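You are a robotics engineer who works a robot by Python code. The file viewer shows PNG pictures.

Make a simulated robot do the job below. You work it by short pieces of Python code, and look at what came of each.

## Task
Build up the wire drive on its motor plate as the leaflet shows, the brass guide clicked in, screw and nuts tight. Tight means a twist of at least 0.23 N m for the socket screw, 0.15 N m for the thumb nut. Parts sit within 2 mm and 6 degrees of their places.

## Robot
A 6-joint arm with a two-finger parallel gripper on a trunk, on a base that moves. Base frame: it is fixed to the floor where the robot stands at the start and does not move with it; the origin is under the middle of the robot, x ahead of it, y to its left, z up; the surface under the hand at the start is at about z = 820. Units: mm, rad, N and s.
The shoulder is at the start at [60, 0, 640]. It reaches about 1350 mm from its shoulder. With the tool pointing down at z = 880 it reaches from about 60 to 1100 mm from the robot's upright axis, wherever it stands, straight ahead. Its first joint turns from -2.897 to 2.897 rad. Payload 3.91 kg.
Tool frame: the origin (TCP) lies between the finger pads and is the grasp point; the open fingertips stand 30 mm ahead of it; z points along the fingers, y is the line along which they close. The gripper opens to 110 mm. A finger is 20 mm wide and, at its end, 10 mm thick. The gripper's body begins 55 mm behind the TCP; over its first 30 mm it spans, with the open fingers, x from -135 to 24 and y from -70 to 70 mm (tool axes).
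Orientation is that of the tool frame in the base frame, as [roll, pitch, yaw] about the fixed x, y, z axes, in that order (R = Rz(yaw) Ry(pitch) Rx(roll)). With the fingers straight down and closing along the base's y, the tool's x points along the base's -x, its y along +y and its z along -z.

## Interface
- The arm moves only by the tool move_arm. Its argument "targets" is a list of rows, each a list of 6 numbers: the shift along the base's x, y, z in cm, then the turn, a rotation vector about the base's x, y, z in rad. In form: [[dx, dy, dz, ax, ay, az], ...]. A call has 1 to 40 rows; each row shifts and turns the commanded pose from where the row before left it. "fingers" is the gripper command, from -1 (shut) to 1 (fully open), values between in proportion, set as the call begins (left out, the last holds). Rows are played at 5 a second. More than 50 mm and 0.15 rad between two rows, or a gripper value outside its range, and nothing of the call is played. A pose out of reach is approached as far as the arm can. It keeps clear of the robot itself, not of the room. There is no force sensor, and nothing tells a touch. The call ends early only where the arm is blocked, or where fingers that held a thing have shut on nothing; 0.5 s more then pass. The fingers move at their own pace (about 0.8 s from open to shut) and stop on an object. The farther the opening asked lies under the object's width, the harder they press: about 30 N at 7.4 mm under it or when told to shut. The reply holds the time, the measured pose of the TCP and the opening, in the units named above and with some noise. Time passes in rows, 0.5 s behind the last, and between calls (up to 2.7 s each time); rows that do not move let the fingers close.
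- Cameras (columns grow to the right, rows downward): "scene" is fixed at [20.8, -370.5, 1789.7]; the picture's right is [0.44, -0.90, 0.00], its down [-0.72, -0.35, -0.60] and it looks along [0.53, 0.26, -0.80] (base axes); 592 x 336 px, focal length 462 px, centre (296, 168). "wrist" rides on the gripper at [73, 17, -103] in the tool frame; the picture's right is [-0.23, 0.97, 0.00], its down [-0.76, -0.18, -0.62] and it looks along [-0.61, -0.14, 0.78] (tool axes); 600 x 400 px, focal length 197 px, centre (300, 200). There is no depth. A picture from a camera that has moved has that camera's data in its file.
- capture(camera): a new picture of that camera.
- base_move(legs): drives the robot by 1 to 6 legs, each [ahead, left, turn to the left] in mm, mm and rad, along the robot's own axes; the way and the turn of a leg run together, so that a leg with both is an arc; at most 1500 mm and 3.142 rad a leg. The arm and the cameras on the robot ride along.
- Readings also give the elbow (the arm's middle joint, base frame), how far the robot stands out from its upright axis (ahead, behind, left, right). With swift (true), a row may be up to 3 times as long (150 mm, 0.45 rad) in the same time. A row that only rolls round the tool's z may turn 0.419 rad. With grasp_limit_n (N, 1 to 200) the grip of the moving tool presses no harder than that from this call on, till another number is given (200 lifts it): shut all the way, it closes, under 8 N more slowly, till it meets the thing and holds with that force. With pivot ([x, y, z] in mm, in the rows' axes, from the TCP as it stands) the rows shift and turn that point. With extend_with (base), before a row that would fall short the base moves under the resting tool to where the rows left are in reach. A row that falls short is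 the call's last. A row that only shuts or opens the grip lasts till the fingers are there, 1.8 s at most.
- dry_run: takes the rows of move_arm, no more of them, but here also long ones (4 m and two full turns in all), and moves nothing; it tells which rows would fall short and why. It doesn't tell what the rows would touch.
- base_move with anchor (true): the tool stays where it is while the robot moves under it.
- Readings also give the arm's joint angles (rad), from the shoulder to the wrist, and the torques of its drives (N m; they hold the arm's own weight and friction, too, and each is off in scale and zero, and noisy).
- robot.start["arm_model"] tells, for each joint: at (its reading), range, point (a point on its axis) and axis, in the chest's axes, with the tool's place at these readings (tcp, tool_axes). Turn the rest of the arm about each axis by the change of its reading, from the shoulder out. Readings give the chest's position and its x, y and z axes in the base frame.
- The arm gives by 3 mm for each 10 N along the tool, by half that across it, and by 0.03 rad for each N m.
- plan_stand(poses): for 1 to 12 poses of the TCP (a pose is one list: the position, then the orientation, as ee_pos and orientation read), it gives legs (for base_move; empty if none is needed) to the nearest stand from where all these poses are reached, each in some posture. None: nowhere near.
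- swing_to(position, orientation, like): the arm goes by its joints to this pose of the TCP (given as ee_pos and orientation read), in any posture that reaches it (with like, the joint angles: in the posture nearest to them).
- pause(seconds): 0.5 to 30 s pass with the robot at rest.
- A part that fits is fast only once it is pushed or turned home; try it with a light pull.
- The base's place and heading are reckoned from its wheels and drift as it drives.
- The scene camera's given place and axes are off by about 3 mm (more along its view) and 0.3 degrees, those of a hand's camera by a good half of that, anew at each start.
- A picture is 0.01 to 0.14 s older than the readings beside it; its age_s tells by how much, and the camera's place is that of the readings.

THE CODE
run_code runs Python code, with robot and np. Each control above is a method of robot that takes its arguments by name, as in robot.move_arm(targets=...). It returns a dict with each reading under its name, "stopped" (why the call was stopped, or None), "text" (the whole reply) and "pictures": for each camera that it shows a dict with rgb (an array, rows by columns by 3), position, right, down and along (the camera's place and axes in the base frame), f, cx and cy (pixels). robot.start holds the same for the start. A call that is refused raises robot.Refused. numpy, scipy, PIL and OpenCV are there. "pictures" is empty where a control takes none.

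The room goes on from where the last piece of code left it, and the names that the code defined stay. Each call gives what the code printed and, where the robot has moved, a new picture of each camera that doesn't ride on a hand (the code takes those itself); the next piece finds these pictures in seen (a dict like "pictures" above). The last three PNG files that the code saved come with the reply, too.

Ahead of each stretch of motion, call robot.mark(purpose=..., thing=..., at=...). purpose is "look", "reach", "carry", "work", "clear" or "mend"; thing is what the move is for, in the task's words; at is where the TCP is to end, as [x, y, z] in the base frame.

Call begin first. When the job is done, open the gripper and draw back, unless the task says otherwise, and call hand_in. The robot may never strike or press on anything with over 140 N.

Request:
begin()

```text
The code runs in /workdir/runs/start0.
clock: 0.0
ee_pos: [506.7, 309.9, 1201.6]
orientation: [-3.139, -0.002, -3.141]
opening: 110.0
joint angles: [-0.607, -0.045, 0.0, 1.377, 0.0, 1.808, 0.607]
joint torques: [0.78, -15.53, 0.71, -16.24, -0.27, -0.16, 0.1]
elbow: [76.8, 13.0, 1231.6]
robot x, y, heading: [1.6, -1.6, 0.002]
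stands out: [643.0, 305.0, 380.0, 305.0]
chest position: [62.1, 0.9, 639.0]
chest axes: [[1.0, 0.0, -0.0024], [0.0, 1.0, -0.001], [0.0024, 0.001, 1.0]]
at 0 s; pictures: scene
```

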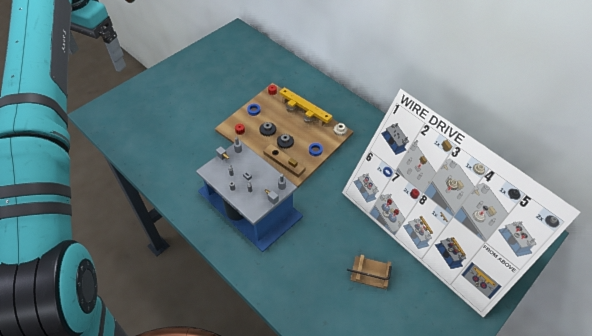

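```python
from PIL import Image
import cv2, json
print(robot.start.keys())
print(robot.start['arm_model'])
s=robot.capture(camera='scene'); w=robot.capture(camera='wrist')
print(s['text']); print(w['text'])
S=s['pictures']['scene']; W=w['pictures']['wrist']
print({k:v for k,v in S.items() if k!='rgb'}); print({k:v for k,v in W.items() if k!='rgb'})
Image.fromarray(S['rgb']).resize((592*3,336*3),Image.LANCZOS).save('s.png')
Image.fromarray(W['rgb']).resize((1500,1000),Image.LANCZOS).save('w.png')
```

```text
dict_keys(['stopped', 'text', 'clock', 'ee_pos', 'orientation', 'opening', 'joint angles', 'joint torques', 'elbow', 'robot x, y, heading', 'stands out', 'chest position', 'chest axes', 'pictures', 'arm_model'])
{'at': [-0.60772, -0.04468, 0.0, 1.37759, -0.00087, 1.80746, 0.60755], 'range': [[-2.86234, 2.86234], [-1.46608, 2.05949], [0.0, 0.0], [0.03491, 2.56563], [-2.86234, 2.86234], [-2.00713, 2.00713], [-3.00197, 3.00197]], 'point': [[-1.2, -0.5, -149.3], [-1.5, -0.6, 0.7], [-8.5, -5.4, 178.3], [13.2, 10.0, 595.0], [143.8, 100.9, 681.6], [440.4, 307.3, 770.2], [440.7, 307.4, 700.2]], 'axis': [[0.0024, 0.001, -1.0], [-0.5711, 0.8209, -0.0005], [0.0, 0.0, 0.0], [-0.5711, 0.8209, -0.0005], [0.7972, 0.5547, 0.2381], [-0.5709, 0.821, -0.0014], [0.0038, 0.001, -1.0]], 'slides': [False, False, False, False, False, False, False], 'tcp': [441.2, 307.5, 565.2], 'tool_axes': [[-1.0, 0.0, -0.0038], [0.0, 1.0, 0.001], [0.0038, 0.001, -1.0]]}
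taken
taken
{'position': array([  20.8, -370.5, 1789.7]), 'right': array([ 0.442, -0.897,  0.   ]), 'down': array([-0.7201, -0.3548, -0.5963]), 'along': array([ 0.5349,  0.2636, -0.8027]), 'f': 461.6, 'cx': 296.0, 'cy': 168.0, 'age_s': 0.066}
{'position': array([ 434.8,  326.5, 1305.9]), 'right': array([ 0.2275,  0.9737, -0.    ]), 'down': array([ 0.7623, -0.1782,  0.6221]), 'along': array([ 0.6058, -0.1416, -0.7829]), 'f': 196.7, 'cx': 300.0, 'cy': 200.0, 'age_s': 0.029}
at 0 s; pictures: s.png, w.png
```

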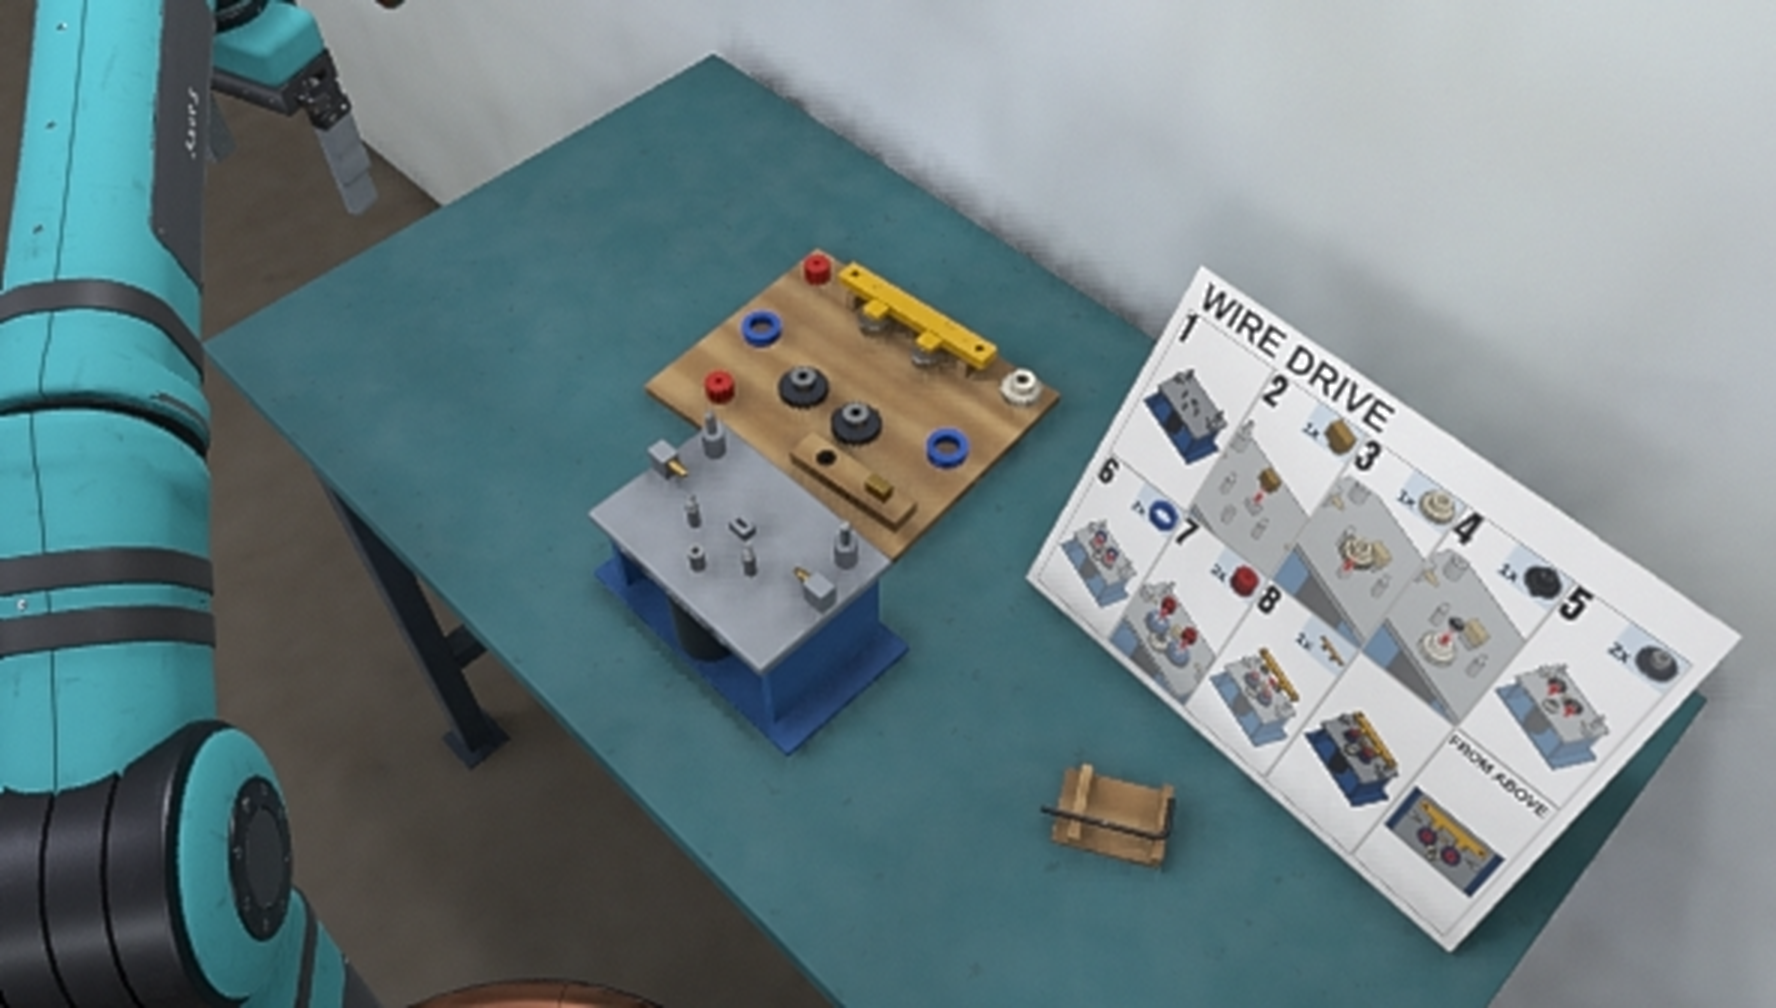

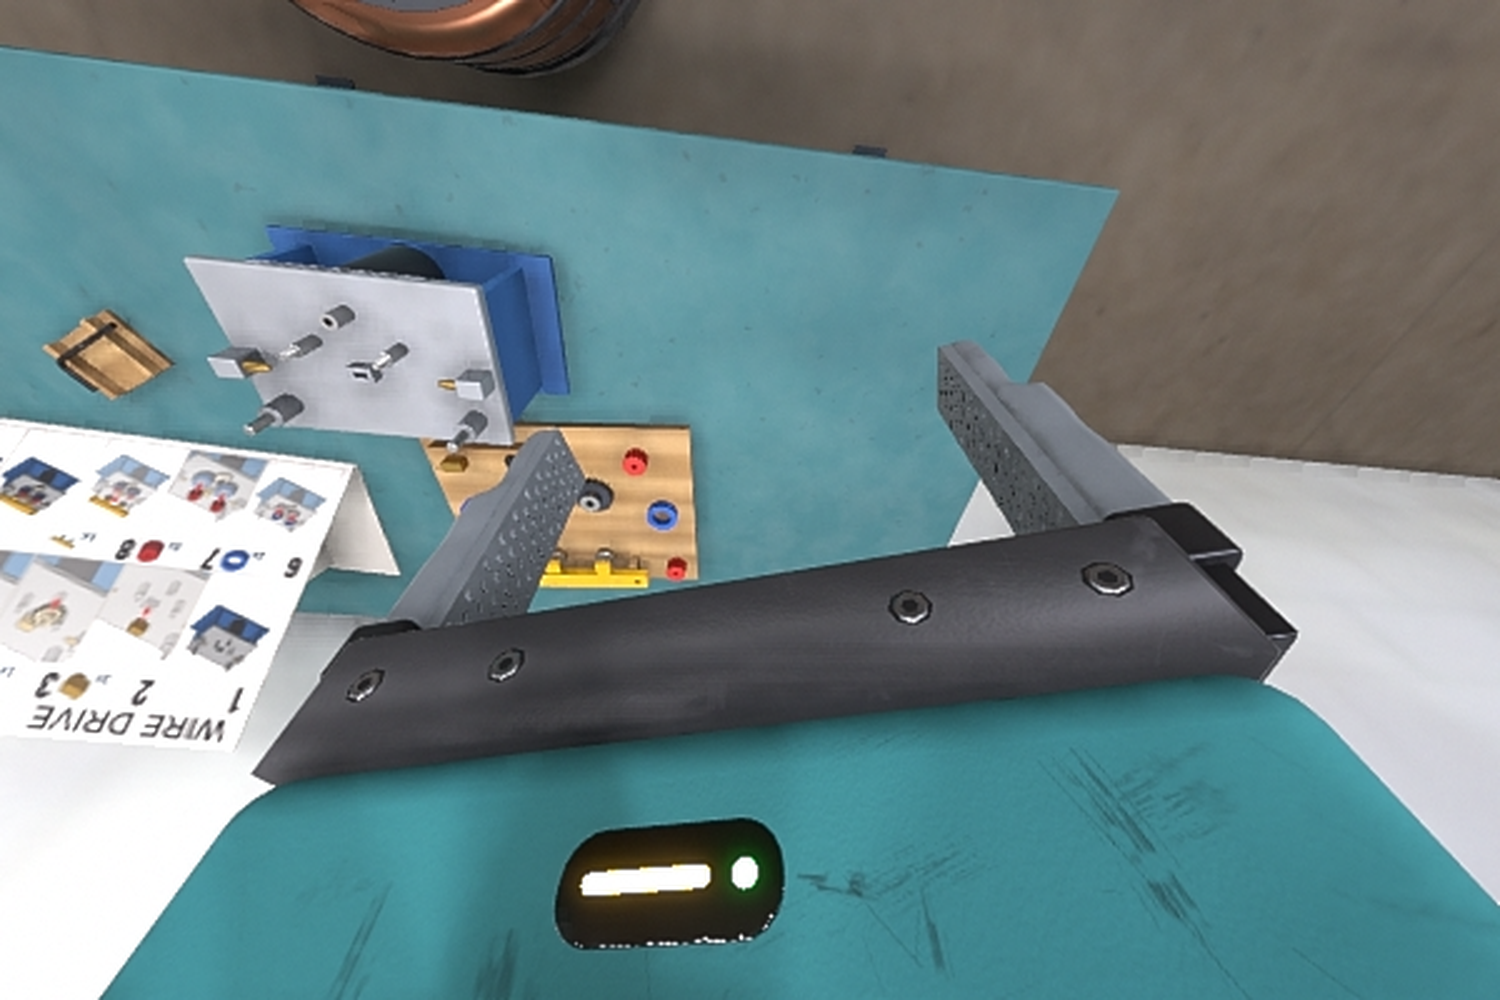

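```python
def cap(cam,n=1):
    ims=[]
    for i in range(n):
        P=robot.capture(camera=cam)['pictures'][cam]; ims.append(P['rgb'].astype(np.float32))
    P=dict(P); P['rgb']=np.clip(np.mean(ims,0),0,255).astype(np.uint8); P['flt']=np.mean(ims,0)
    return P
S=cap('scene',12); W0=cap('wrist',8)
def crop(P,x0,y0,x1,y1,sc,name,grid=0):
    im=Image.fromarray(P['rgb'][y0:y1,x0:x1]).resize(((x1-x0)*sc,(y1-y0)*sc),Image.BICUBIC)
    if grid:
        from PIL import ImageDraw
        d=ImageDraw.Draw(im)
        for x in range((x0//grid+1)*grid,x1,grid):
            X=(x-x0+0.5)*sc; d.line([X,0,X,8],fill=(255,0,0)); d.text((X+2,8),str(x),fill=(255,0,0))
        for y in range((y0//grid+1)*grid,y1,grid):
            Y=(y-y0+0.5)*sc; d.line([0,Y,8,Y],fill=(255,0,0)); d.text((10,Y-4),str(y),fill=(255,0,0))
    im.save(name); return im
src=np.float32([[1201,266],[1741,636],[1452,951],[1027,579]])/3-0.5
dst=np.float32([[0,0],[1800,0],[1800,1200],[0,1200]])
H=cv2.getPerspectiveTransform(src,dst)
Image.fromarray(cv2.warpPerspective(S['rgb'],H,(1800,1200),flags=cv2.INTER_CUBIC)).save('leaf.png')
crop(S,190,75,360,255,8,'parts.png',10)
```

```text
at 0 s; pictures: leaf.png, parts.png
```

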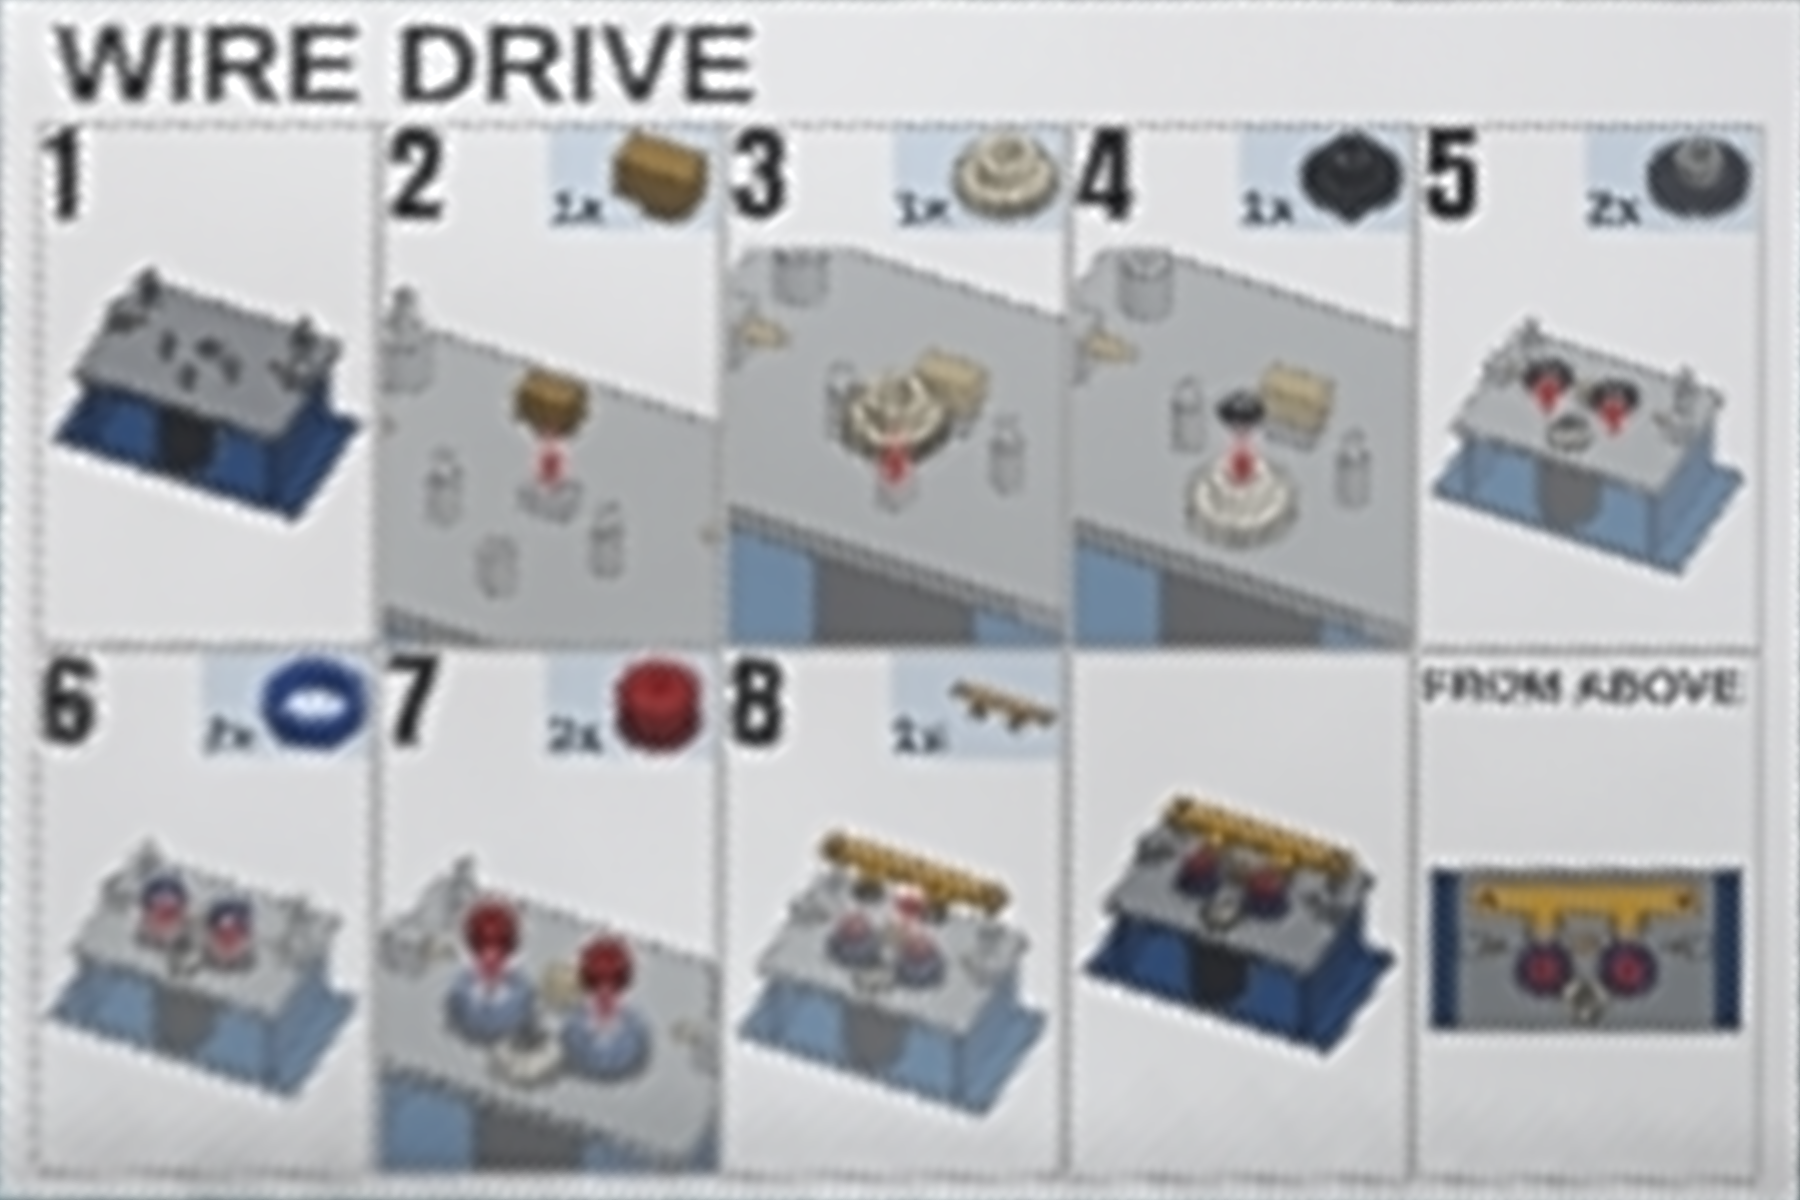

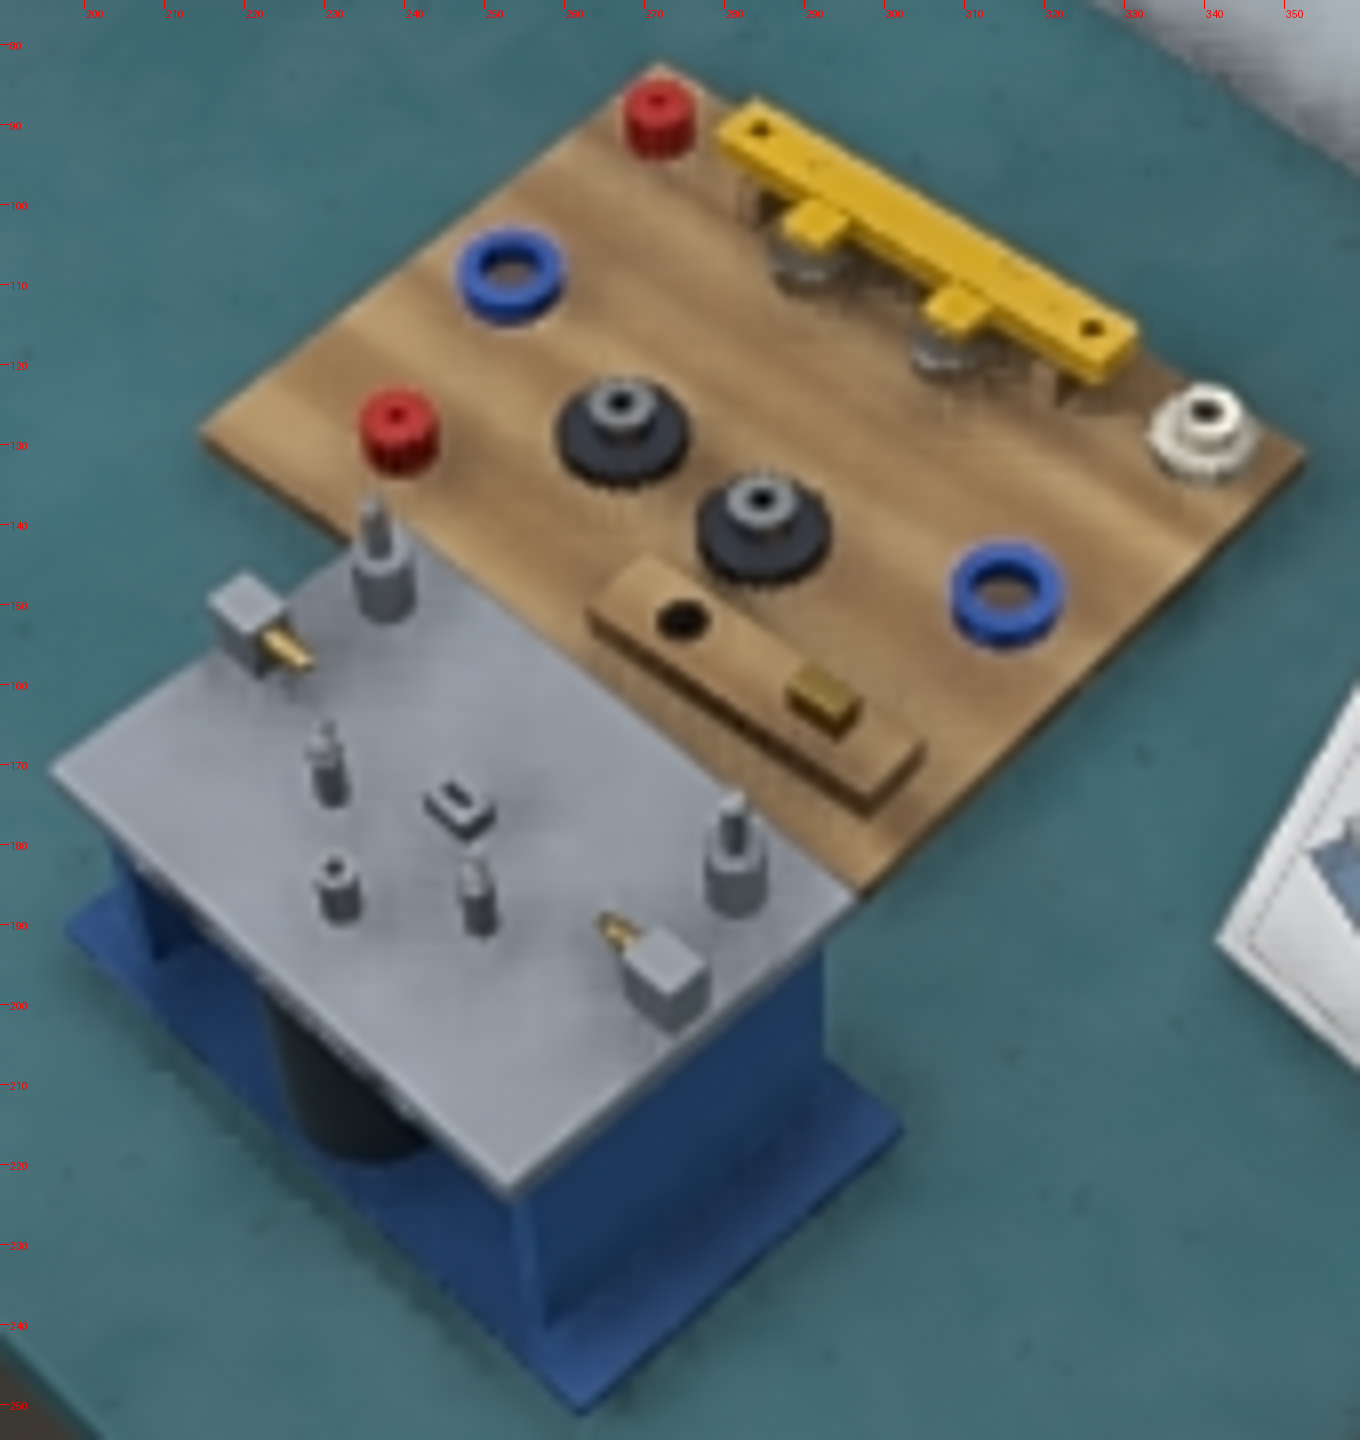

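```python
crop(W0,60,80,290,245,7,'w1.png',10)
crop(W0,0,110,90,175,12,'w2.png',10)
crop(S,335,245,405,300,16,'s2.png',10)
```

```text
at 0 s; pictures: w1.png, w2.png, s2.png
```

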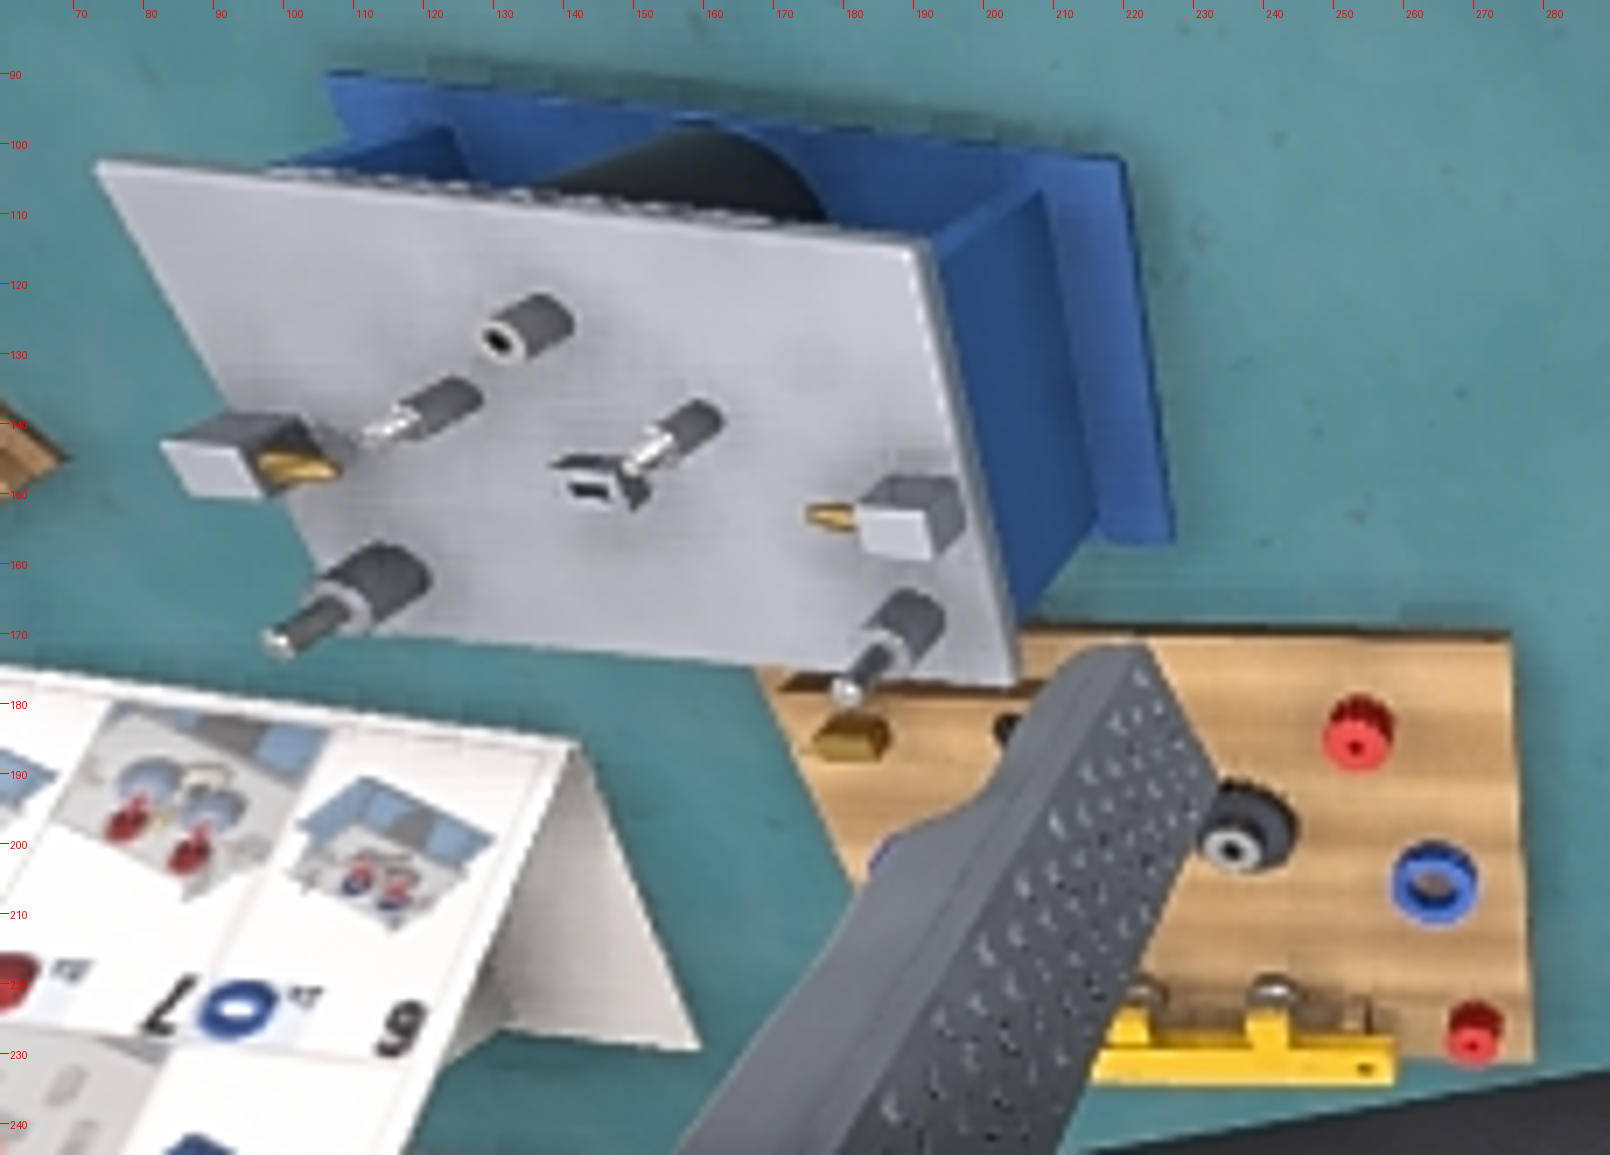

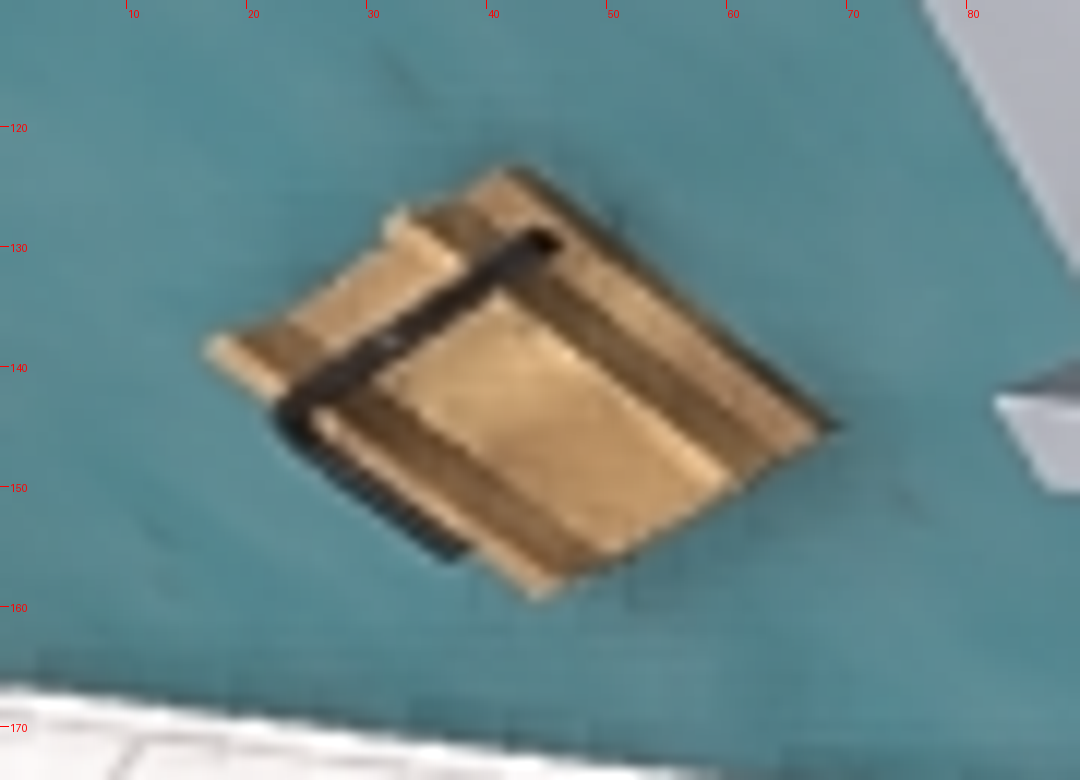

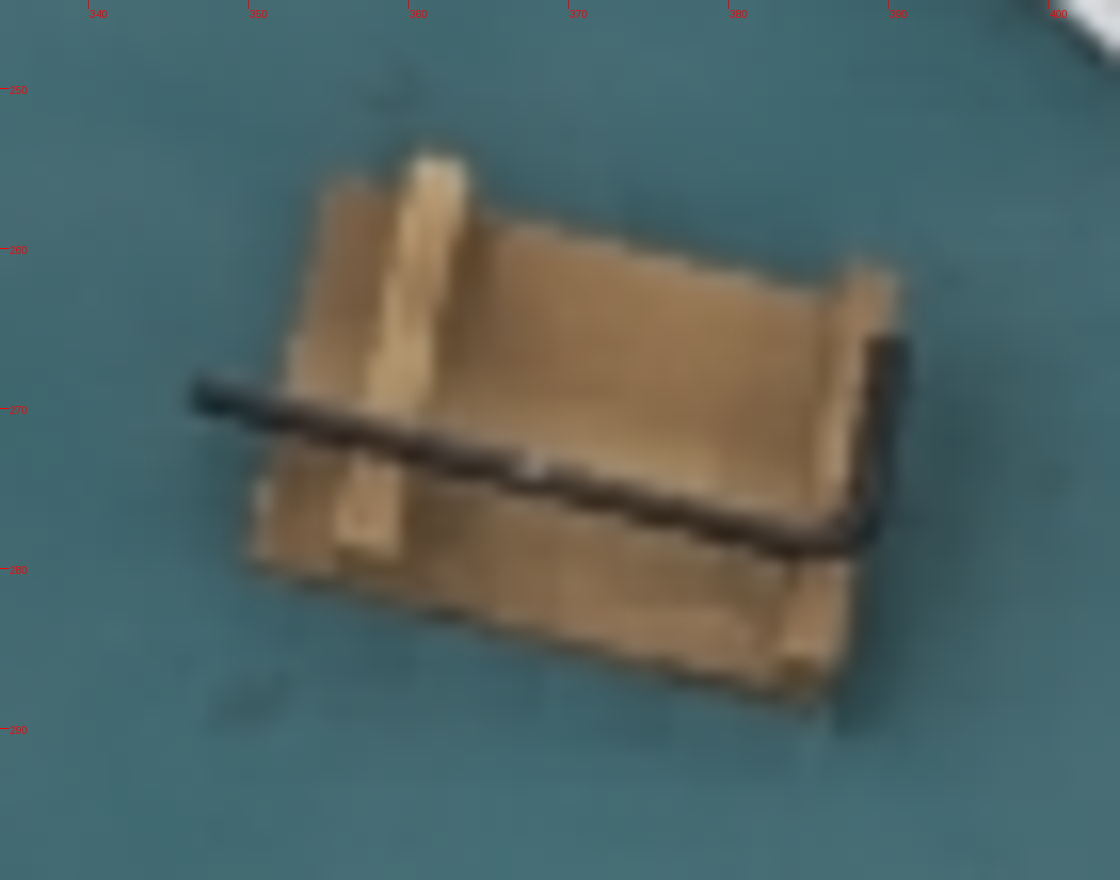

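```python
from scipy.spatial.transform import Rotation as Rot
from scipy.optimize import least_squares
np.set_printoptions(precision=2,suppress=True,linewidth=150)
def ray(P,u,v):
    d=P['along']+P['right']*(u-P['cx'])/P['f']+P['down']*(v-P['cy'])/P['f']; return np.array(P['position'],float),d/np.linalg.norm(d)
def proj(P,X):
    D=np.asarray(X,float)-P['position']; z=D@P['along']
    return np.stack([P['cx']+P['f']*(D@P['right'])/z,P['cy']+P['f']*(D@P['down'])/z],-1)
def onz(P,u,v,z):
    o,d=ray(P,u,v); return o+d*(z-o[2])/d[2]
def tri(obs):
    A=np.zeros((3,3));b=np.zeros(3)
    for P,u,v in obs:
        o,d=ray(P,u,v);M=np.eye(3)-np.outer(d,d);A+=M;b+=M@o
    X=np.linalg.solve(A,b)
    r=least_squares(lambda X:np.concatenate([proj(P,X)-[u,v] for P,u,v in obs]),X)
    return r.x,r.fun
sp=lambda X,Y:(S,190+X/8,75+Y/8); wp=lambda X,Y:(W0,60+X/7,80+Y/7)
pairs={'pl_near_left':((50,768),(915,255)),'pl_near_right':((512,1185),(95,170)),'pl_far_left':((395,522),(1008,686)),
'shaft':((335,868),(498,341)),'studR':((474,866),(372,432)),'studL':((323,730),(632,462)),'slot':((457,797),(590,490)),
'postL':((373,503),(846,690)),'postR':((733,801),(277,640)),'nut1':((397,416),(1355,747)),'nut2':((657,101),(1471,1046)),
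'gear1':((621,402),(1231,850)),'ring1':((511,266),(1435,888)),'yel_holeL':((761,129),(1366,1069)),'board_nl':((198,430),(1511,640)),'board_fl':((660,62),(1533,1062)),'guide':((824,690),(848,748))}
for k,(a,b) in pairs.items():
    print(k,*tri([sp(*a),wp(*b)]))
sp2=lambda X,Y:(S,335+X/16,245+Y/16); wp2=lambda X,Y:(W0,X/12,110+Y/12)
for k,(a,b) in {'keyend':((195,395),(545,240)),'bend':((865,545),(288,412)),'short':((888,338),(458,555))}.items(): print(k,*tri([sp2(*a),wp2(*b)]))
for k,a,z in [('screw',(683,618),850),('gear2',(762,499),852),('ring2',(1007,586),838),('pinion',(1207,411),848),('yelR',(1092,328),870)]: print(k,onz(*sp(*a),z))
for a in [(1027,579),(1452,951)]: print(onz(S,a[0]/3,a[1]/3,820))
print(tri([(S,1201/3,266/3),(W0,235/2.5,750/2.5)]),tri([(S,1027/3,579/3),(W0,356/2.5,465/2.5)]))
```

```text
pl_near_left [487.76 112.26 933.01] [ 1.49 -1.57  0.18 -1.59]
pl_near_right [424.1  -74.6  933.88] [ 0.97 -1.03  0.12 -1.1 ]
pl_far_left [608.83  69.5  936.14] [ 0.87 -1.45 -0.07 -1.52]
shaft [479.81  10.72 955.39] [ 0.92 -1.09  0.08 -1.1 ]
studR [490.67 -27.69 966.47] [ 0.79 -1.02  0.04 -1.02]
studL [512.08  32.39 967.69] [ 0.91 -1.19  0.04 -1.17]
slot [521.25  -3.14 946.17] [ 0.87 -1.18  0.03 -1.23]
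postL [579.94  55.62 980.81] [ 0.59 -0.98 -0.04 -0.95]
postR [531.54 -85.35 980.18] [ 0.49 -0.76 -0.02 -0.78]
nut1 [702.18 132.85 858.17] [ 0.63 -1.19 -0.11 -1.36]
nut2 [870.67 124.05 862.  ] [ 0.28 -0.96 -0.24 -1.11]
gear1 [736.49  65.92 862.96] [ 0.44 -0.96 -0.13 -1.13]
ring1 [783.78 136.01 852.03] [ 0.36 -0.88 -0.15 -1.02]
yel_holeL [862.61  77.76 874.37] [ 0.25 -0.84 -0.21 -0.98]
board_nl [681.2  201.57 837.92] [ 0.71 -1.15 -0.05 -1.32]
board_fl [905.18 142.   844.75] [ 0.26 -0.95 -0.26 -1.11]
guide [652.79 -52.03 869.15] [ 0.48 -0.87 -0.07 -1.05]
keyend [ 451.79 -284.09  846.47] [ 0.43 -0.53  0.04 -0.7 ]
bend [ 469.38 -372.95  846.38] [-0.2   0.27 -0.01  0.37]
short [ 499.94 -366.13  848.65] [ 0.23 -0.33  0.   -0.46]
screw [669.07   8.8  850.  ]
gear2 [724.11   7.99 852.  ]
ring2 [736.84 -76.42 838.  ]
pinion [ 829.06 -108.47  848.  ]
yelR [827.59 -65.03 870.  ]
[ 648.22 -191.25  820.  ]
[ 490.92 -581.22  820.  ]
(array([ 780.11, -248.5 , 1090.63]), array([ 0.13, -0.67, -0.2 , -0.7 ])) (array([ 643.79, -193.37,  830.72]), array([ 0.43, -0.76, -0.06, -1.01]))
at 0 s; pictures: none, as the robot has not moved
```

```python
r=robot.capture(camera='wrist'); print(r.keys())
A=[]
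for i in range(10):
    P=robot.capture(camera='wrist')['pictures']['wrist']; A.append(np.r_[P['position'],P['along']*1000,P['right']*1000])
A=np.array(A); print(A); print(A.std(0))
print(robot.start['ee_pos'],robot.start['orientation'])
print([m for m in dir(robot) if not m.startswith('_')])
crop(W0,150,160,250,260,10,'w1.png',10); crop(W0,360,125,480,225,10,'w2.png',10)
```

```text
dict_keys(['stopped', 'text', 'taken', 'pictures'])
[[ 434.8  326.5 1305.9  605.8 -141.6 -782.9  227.5  973.7   -0. ]
 [ 434.8  326.5 1305.9  605.8 -141.6 -782.9  227.5  973.7   -0. ]
 [ 434.8  326.5 1305.9  605.8 -141.6 -782.9  227.5  973.7   -0. ]
 [ 434.8  326.5 1305.9  605.8 -141.6 -782.9  227.5  973.7   -0. ]
 [ 434.8  326.5 1305.9  605.8 -141.6 -782.9  227.5  973.7   -0. ]
 [ 434.8  326.5 1305.9  605.8 -141.6 -782.9  227.5  973.7   -0. ]
 [ 434.8  326.5 1305.9  605.8 -141.6 -782.9  227.5  973.7   -0. ]
 [ 434.8  326.5 1305.9  605.8 -141.6 -782.9  227.5  973.7   -0. ]
 [ 434.8  326.5 1305.9  605.8 -141.6 -782.9  227.5  973.7   -0. ]
 [ 434.8  326.5 1305.9  605.8 -141.6 -782.9  227.5  973.7   -0. ]]
[0. 0. 0. 0. 0. 0. 0. 0. 0.]
[506.7, 309.9, 1201.6] [-3.139, -0.002, -3.141]
['Refused', 'start']
at 0 s; pictures: w1.png, w2.png
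```

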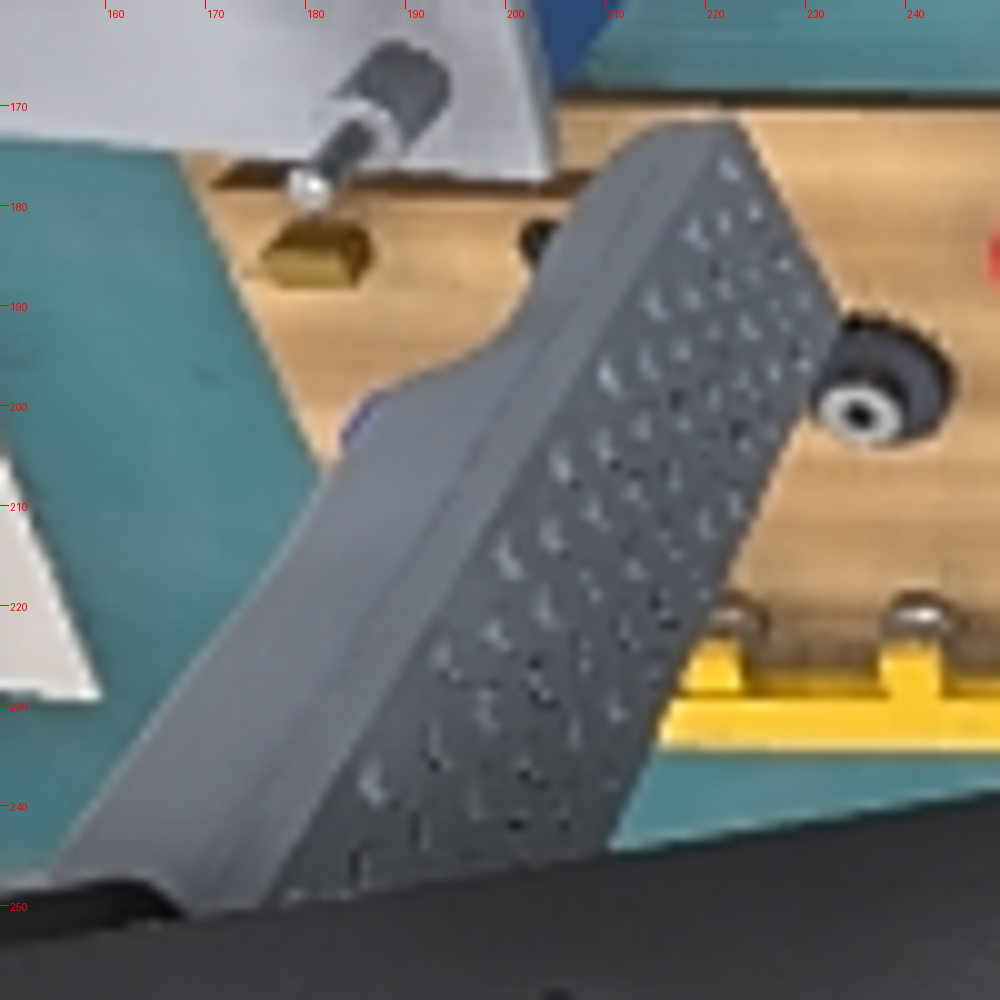

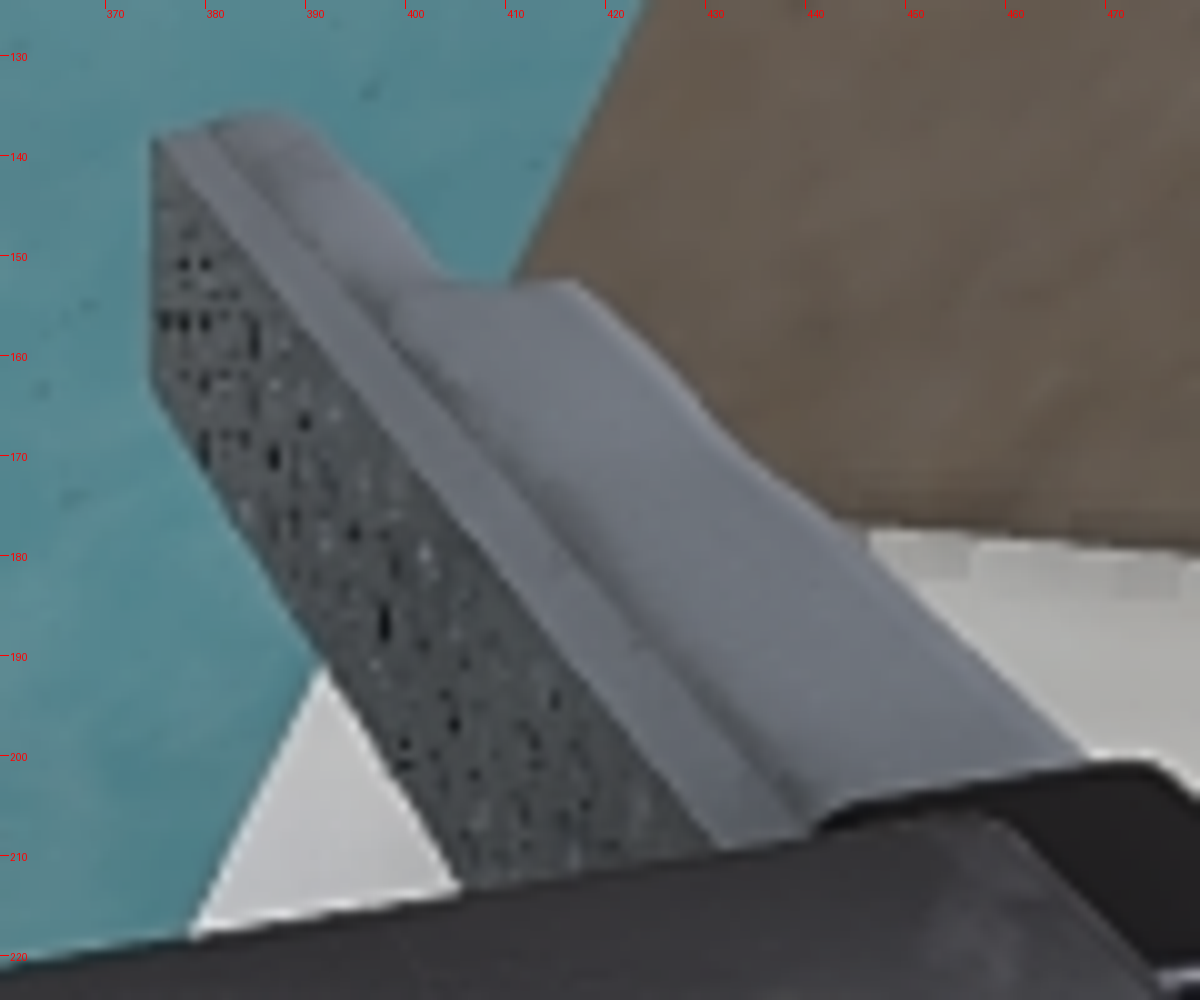

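```python
R0=np.diag([-1.,1,-1])
def Rz(a): return Rot.from_rotvec([0,0,a]).as_matrix()
def Rd(deg): return Rz(np.radians(deg))@R0
cmd={'p':np.array([507.8,309.5,1202.9]),'R':R0.copy()}
CT=np.array([73.,17,-103]); CR=R0.T@np.stack([W0['right'],W0['down'],W0['along']],1)
LOG=[]; PICS={'S':S,'W0':W0}
def tool_of(P):
    Rc=np.stack([P['right'],P['down'],P['along']],1); R=Rot.from_matrix(Rc@CR.T).as_matrix(); return P['position']-R@CT,R
def fing(mm): return float(np.clip(mm/55-1,-1,1))
def rows_of(poses):
    p,R=cmd['p'],cmd['R']; rows=[]
    for q,Q in poses:
        rows.append([*((np.array(q)-p)/10),*Rot.from_matrix(Q@R.T).as_rotvec()]); p,R=np.array(q,float),Q
    return [[float(x) for x in r] for r in rows]
def report(r):
    Rm=Rot.from_euler('xyz',r['orientation']).as_matrix()
    print('t',r['clock'],'cmd',cmd['p'],'ee-cmd',np.array(r['ee_pos'])-cmd['p'],'drot(mrad)',Rot.from_matrix(Rm@cmd['R'].T).as_rotvec()*1000,'open',r['opening'],'stop',r['stopped'])
    print('   q',r['joint angles'],'tau',r['joint torques'])
def play(poses,opening=None,quiet=False,**kw):
    global last
    rows=rows_of(poses)
    if opening is not None: kw['fingers']=fing(opening)
    r=robot.move_arm(targets=rows,**kw)
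    cmd['p']=np.array(poses[-1][0],float); cmd['R']=poses[-1][1].copy(); last=r
    LOG.append((cmd['p'].copy(),cmd['R'].copy(),{k:v for k,v in r.items() if k!='pictures'}))
    if not quiet: report(r)
    if r['stopped']: print('STOPPED',r['text'])
    return r
def path(wps,v=40,w=0.13,blend=25,ease=True):
    # waypoints (p,R) from the commanded pose; corners rounded; eased speed
    pts=[(cmd['p'],cmd['R'])]+[(np.array(p,float),R) for p,R in wps]
    P=[pts[0][0]];Rs=[pts[0][1]]
    def mid(a,b,t): return a[0]+(b[0]-a[0])*t, Rot.from_rotvec(Rot.from_matrix(b[1]@a[1].T).as_rotvec()*t).as_matrix()@a[1]
    cur=pts[0]
    for i in range(1,len(pts)):
        if i<len(pts)-1 and blend>0:
            l0=np.linalg.norm(pts[i][0]-pts[i-1][0]); l1=np.linalg.norm(pts[i+1][0]-pts[i][0])
            a=mid(pts[i],pts[i-1],min(0.5,blend/max(l0,1e-6))); b=mid(pts[i],pts[i+1],min(0.5,blend/max(l1,1e-6)))
            seg=[mid(cur,a,t) for t in np.linspace(0,1,61)[1:]]+[mid(mid(a,pts[i],t),mid(pts[i],b,t),t) for t in np.linspace(0,1,31)[1:]]; cur=b
        else:
            seg=[mid(cur,pts[i],t) for t in np.linspace(0,1,61)[1:]]; cur=pts[i]
        for p,R in seg: P.append(p);Rs.append(R)
    c=[0]
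    for i in range(1,len(P)): c.append(c[-1]+max(np.linalg.norm(P[i]-P[i-1])/v,Rot.from_matrix(Rs[i]@Rs[i-1].T).magnitude()/w,1e-9))
    c=np.array(c);T=c[-1]
    n=1
    while True:
        sp_=np.array([min(1,(i+0.7)/2,(n-i-0.5)/2.2) if ease else 1 for i in range(n)])
        if sp_.sum()>=T: break
        n+=1
    s=np.cumsum(sp_)/sp_.sum()*T; out=[]
    for x in s:
        j=min(max(np.searchsorted(c,x),1),len(c)-1); out.append(mid((P[j-1],Rs[j-1]),(P[j],Rs[j]),np.clip((x-c[j-1])/(c[j]-c[j-1]),0,1)))
    out[-1]=pts[-1]
    return out
def go(wps,opening=None,v=40,w=0.13,blend=25,ease=True,**kw):
    return play(path(wps,v,w,blend,ease),opening,**kw)
def snap(name,n=4,show=True,sc=3):
    P=cap('wrist',n); P['cmd']=(cmd['p'].copy(),cmd['R'].copy()); P['open']=last['opening']; PICS[name]=P
    p,R=tool_of(P); print(name,'cam tcp-cmd',p-cmd['p'],'drot',Rot.from_matrix(R@cmd['R'].T).as_rotvec()*1000)
    if show: crop(P,0,0,600,300,sc,name+'.png',20)
    return P
robot.mark(purpose='reach',thing='brass guide',at=[653,-52,892])
go([((500,110,1075),Rd(-12))],opening=70)
A1=snap('A1')
go([((515,0,1035),Rd(-19))])
A2=snap('A2')
print(last['text'])
```

```text
t 2.8 cmd [ 500.  110. 1075.] ee-cmd [-0.8 -1.6  0.1] drot(mrad) [-0.37  1.1  -0.15] open 70.0 stop None
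   q [-0.244, -0.241, 0.0, 1.798, 0.0, 1.587, 0.456] tau [1.03, -7.8, 1.09, -17.29, -0.22, -0.13, 0.13]
A1 cam tcp-cmd [-0.97 -1.56  0.68] drot [-0.65  0.55 -2.77]
t 4.4 cmd [ 515.    0. 1035.] ee-cmd [-2.9 -0.8 -0.6] drot(mrad) [-0.86  2.41  2.02] open 70.0 stop None
   q [0.002, -0.244, 0.0, 1.873, -0.002, 1.511, 0.328] tau [0.71, -8.26, 0.87, -17.48, -0.33, -0.22, 0.06]
A2 cam tcp-cmd [-0.49 -1.58  0.05] drot [-3.16  1.22  1.3 ]
clock: 4.4
ee_pos: [512.1, -0.8, 1034.4]
orientation: [-3.14, -0.002, 2.812]
opening: 70.0
joint angles: [0.002, -0.244, 0.0, 1.873, -0.002, 1.511, 0.328]
joint torques: [0.71, -8.26, 0.87, -17.48, -0.33, -0.22, 0.06]
elbow: [-36.5, 0.2, 1224.8]
joints allow a turn about the tool's z of: [2.618, -3.316]
robot x, y, heading: [1.6, -1.6, 0.002]
stands out: [637.0, 305.0, 305.0, 305.0]
chest position: [61.1, -0.4, 639.5]
chest axes: [[1.0, 0.0, -0.0019], [0.0, 1.0, 0.0], [0.0019, 0.0, 1.0]]
at 4 s; pictures: scene, A1.png, A2.png
```

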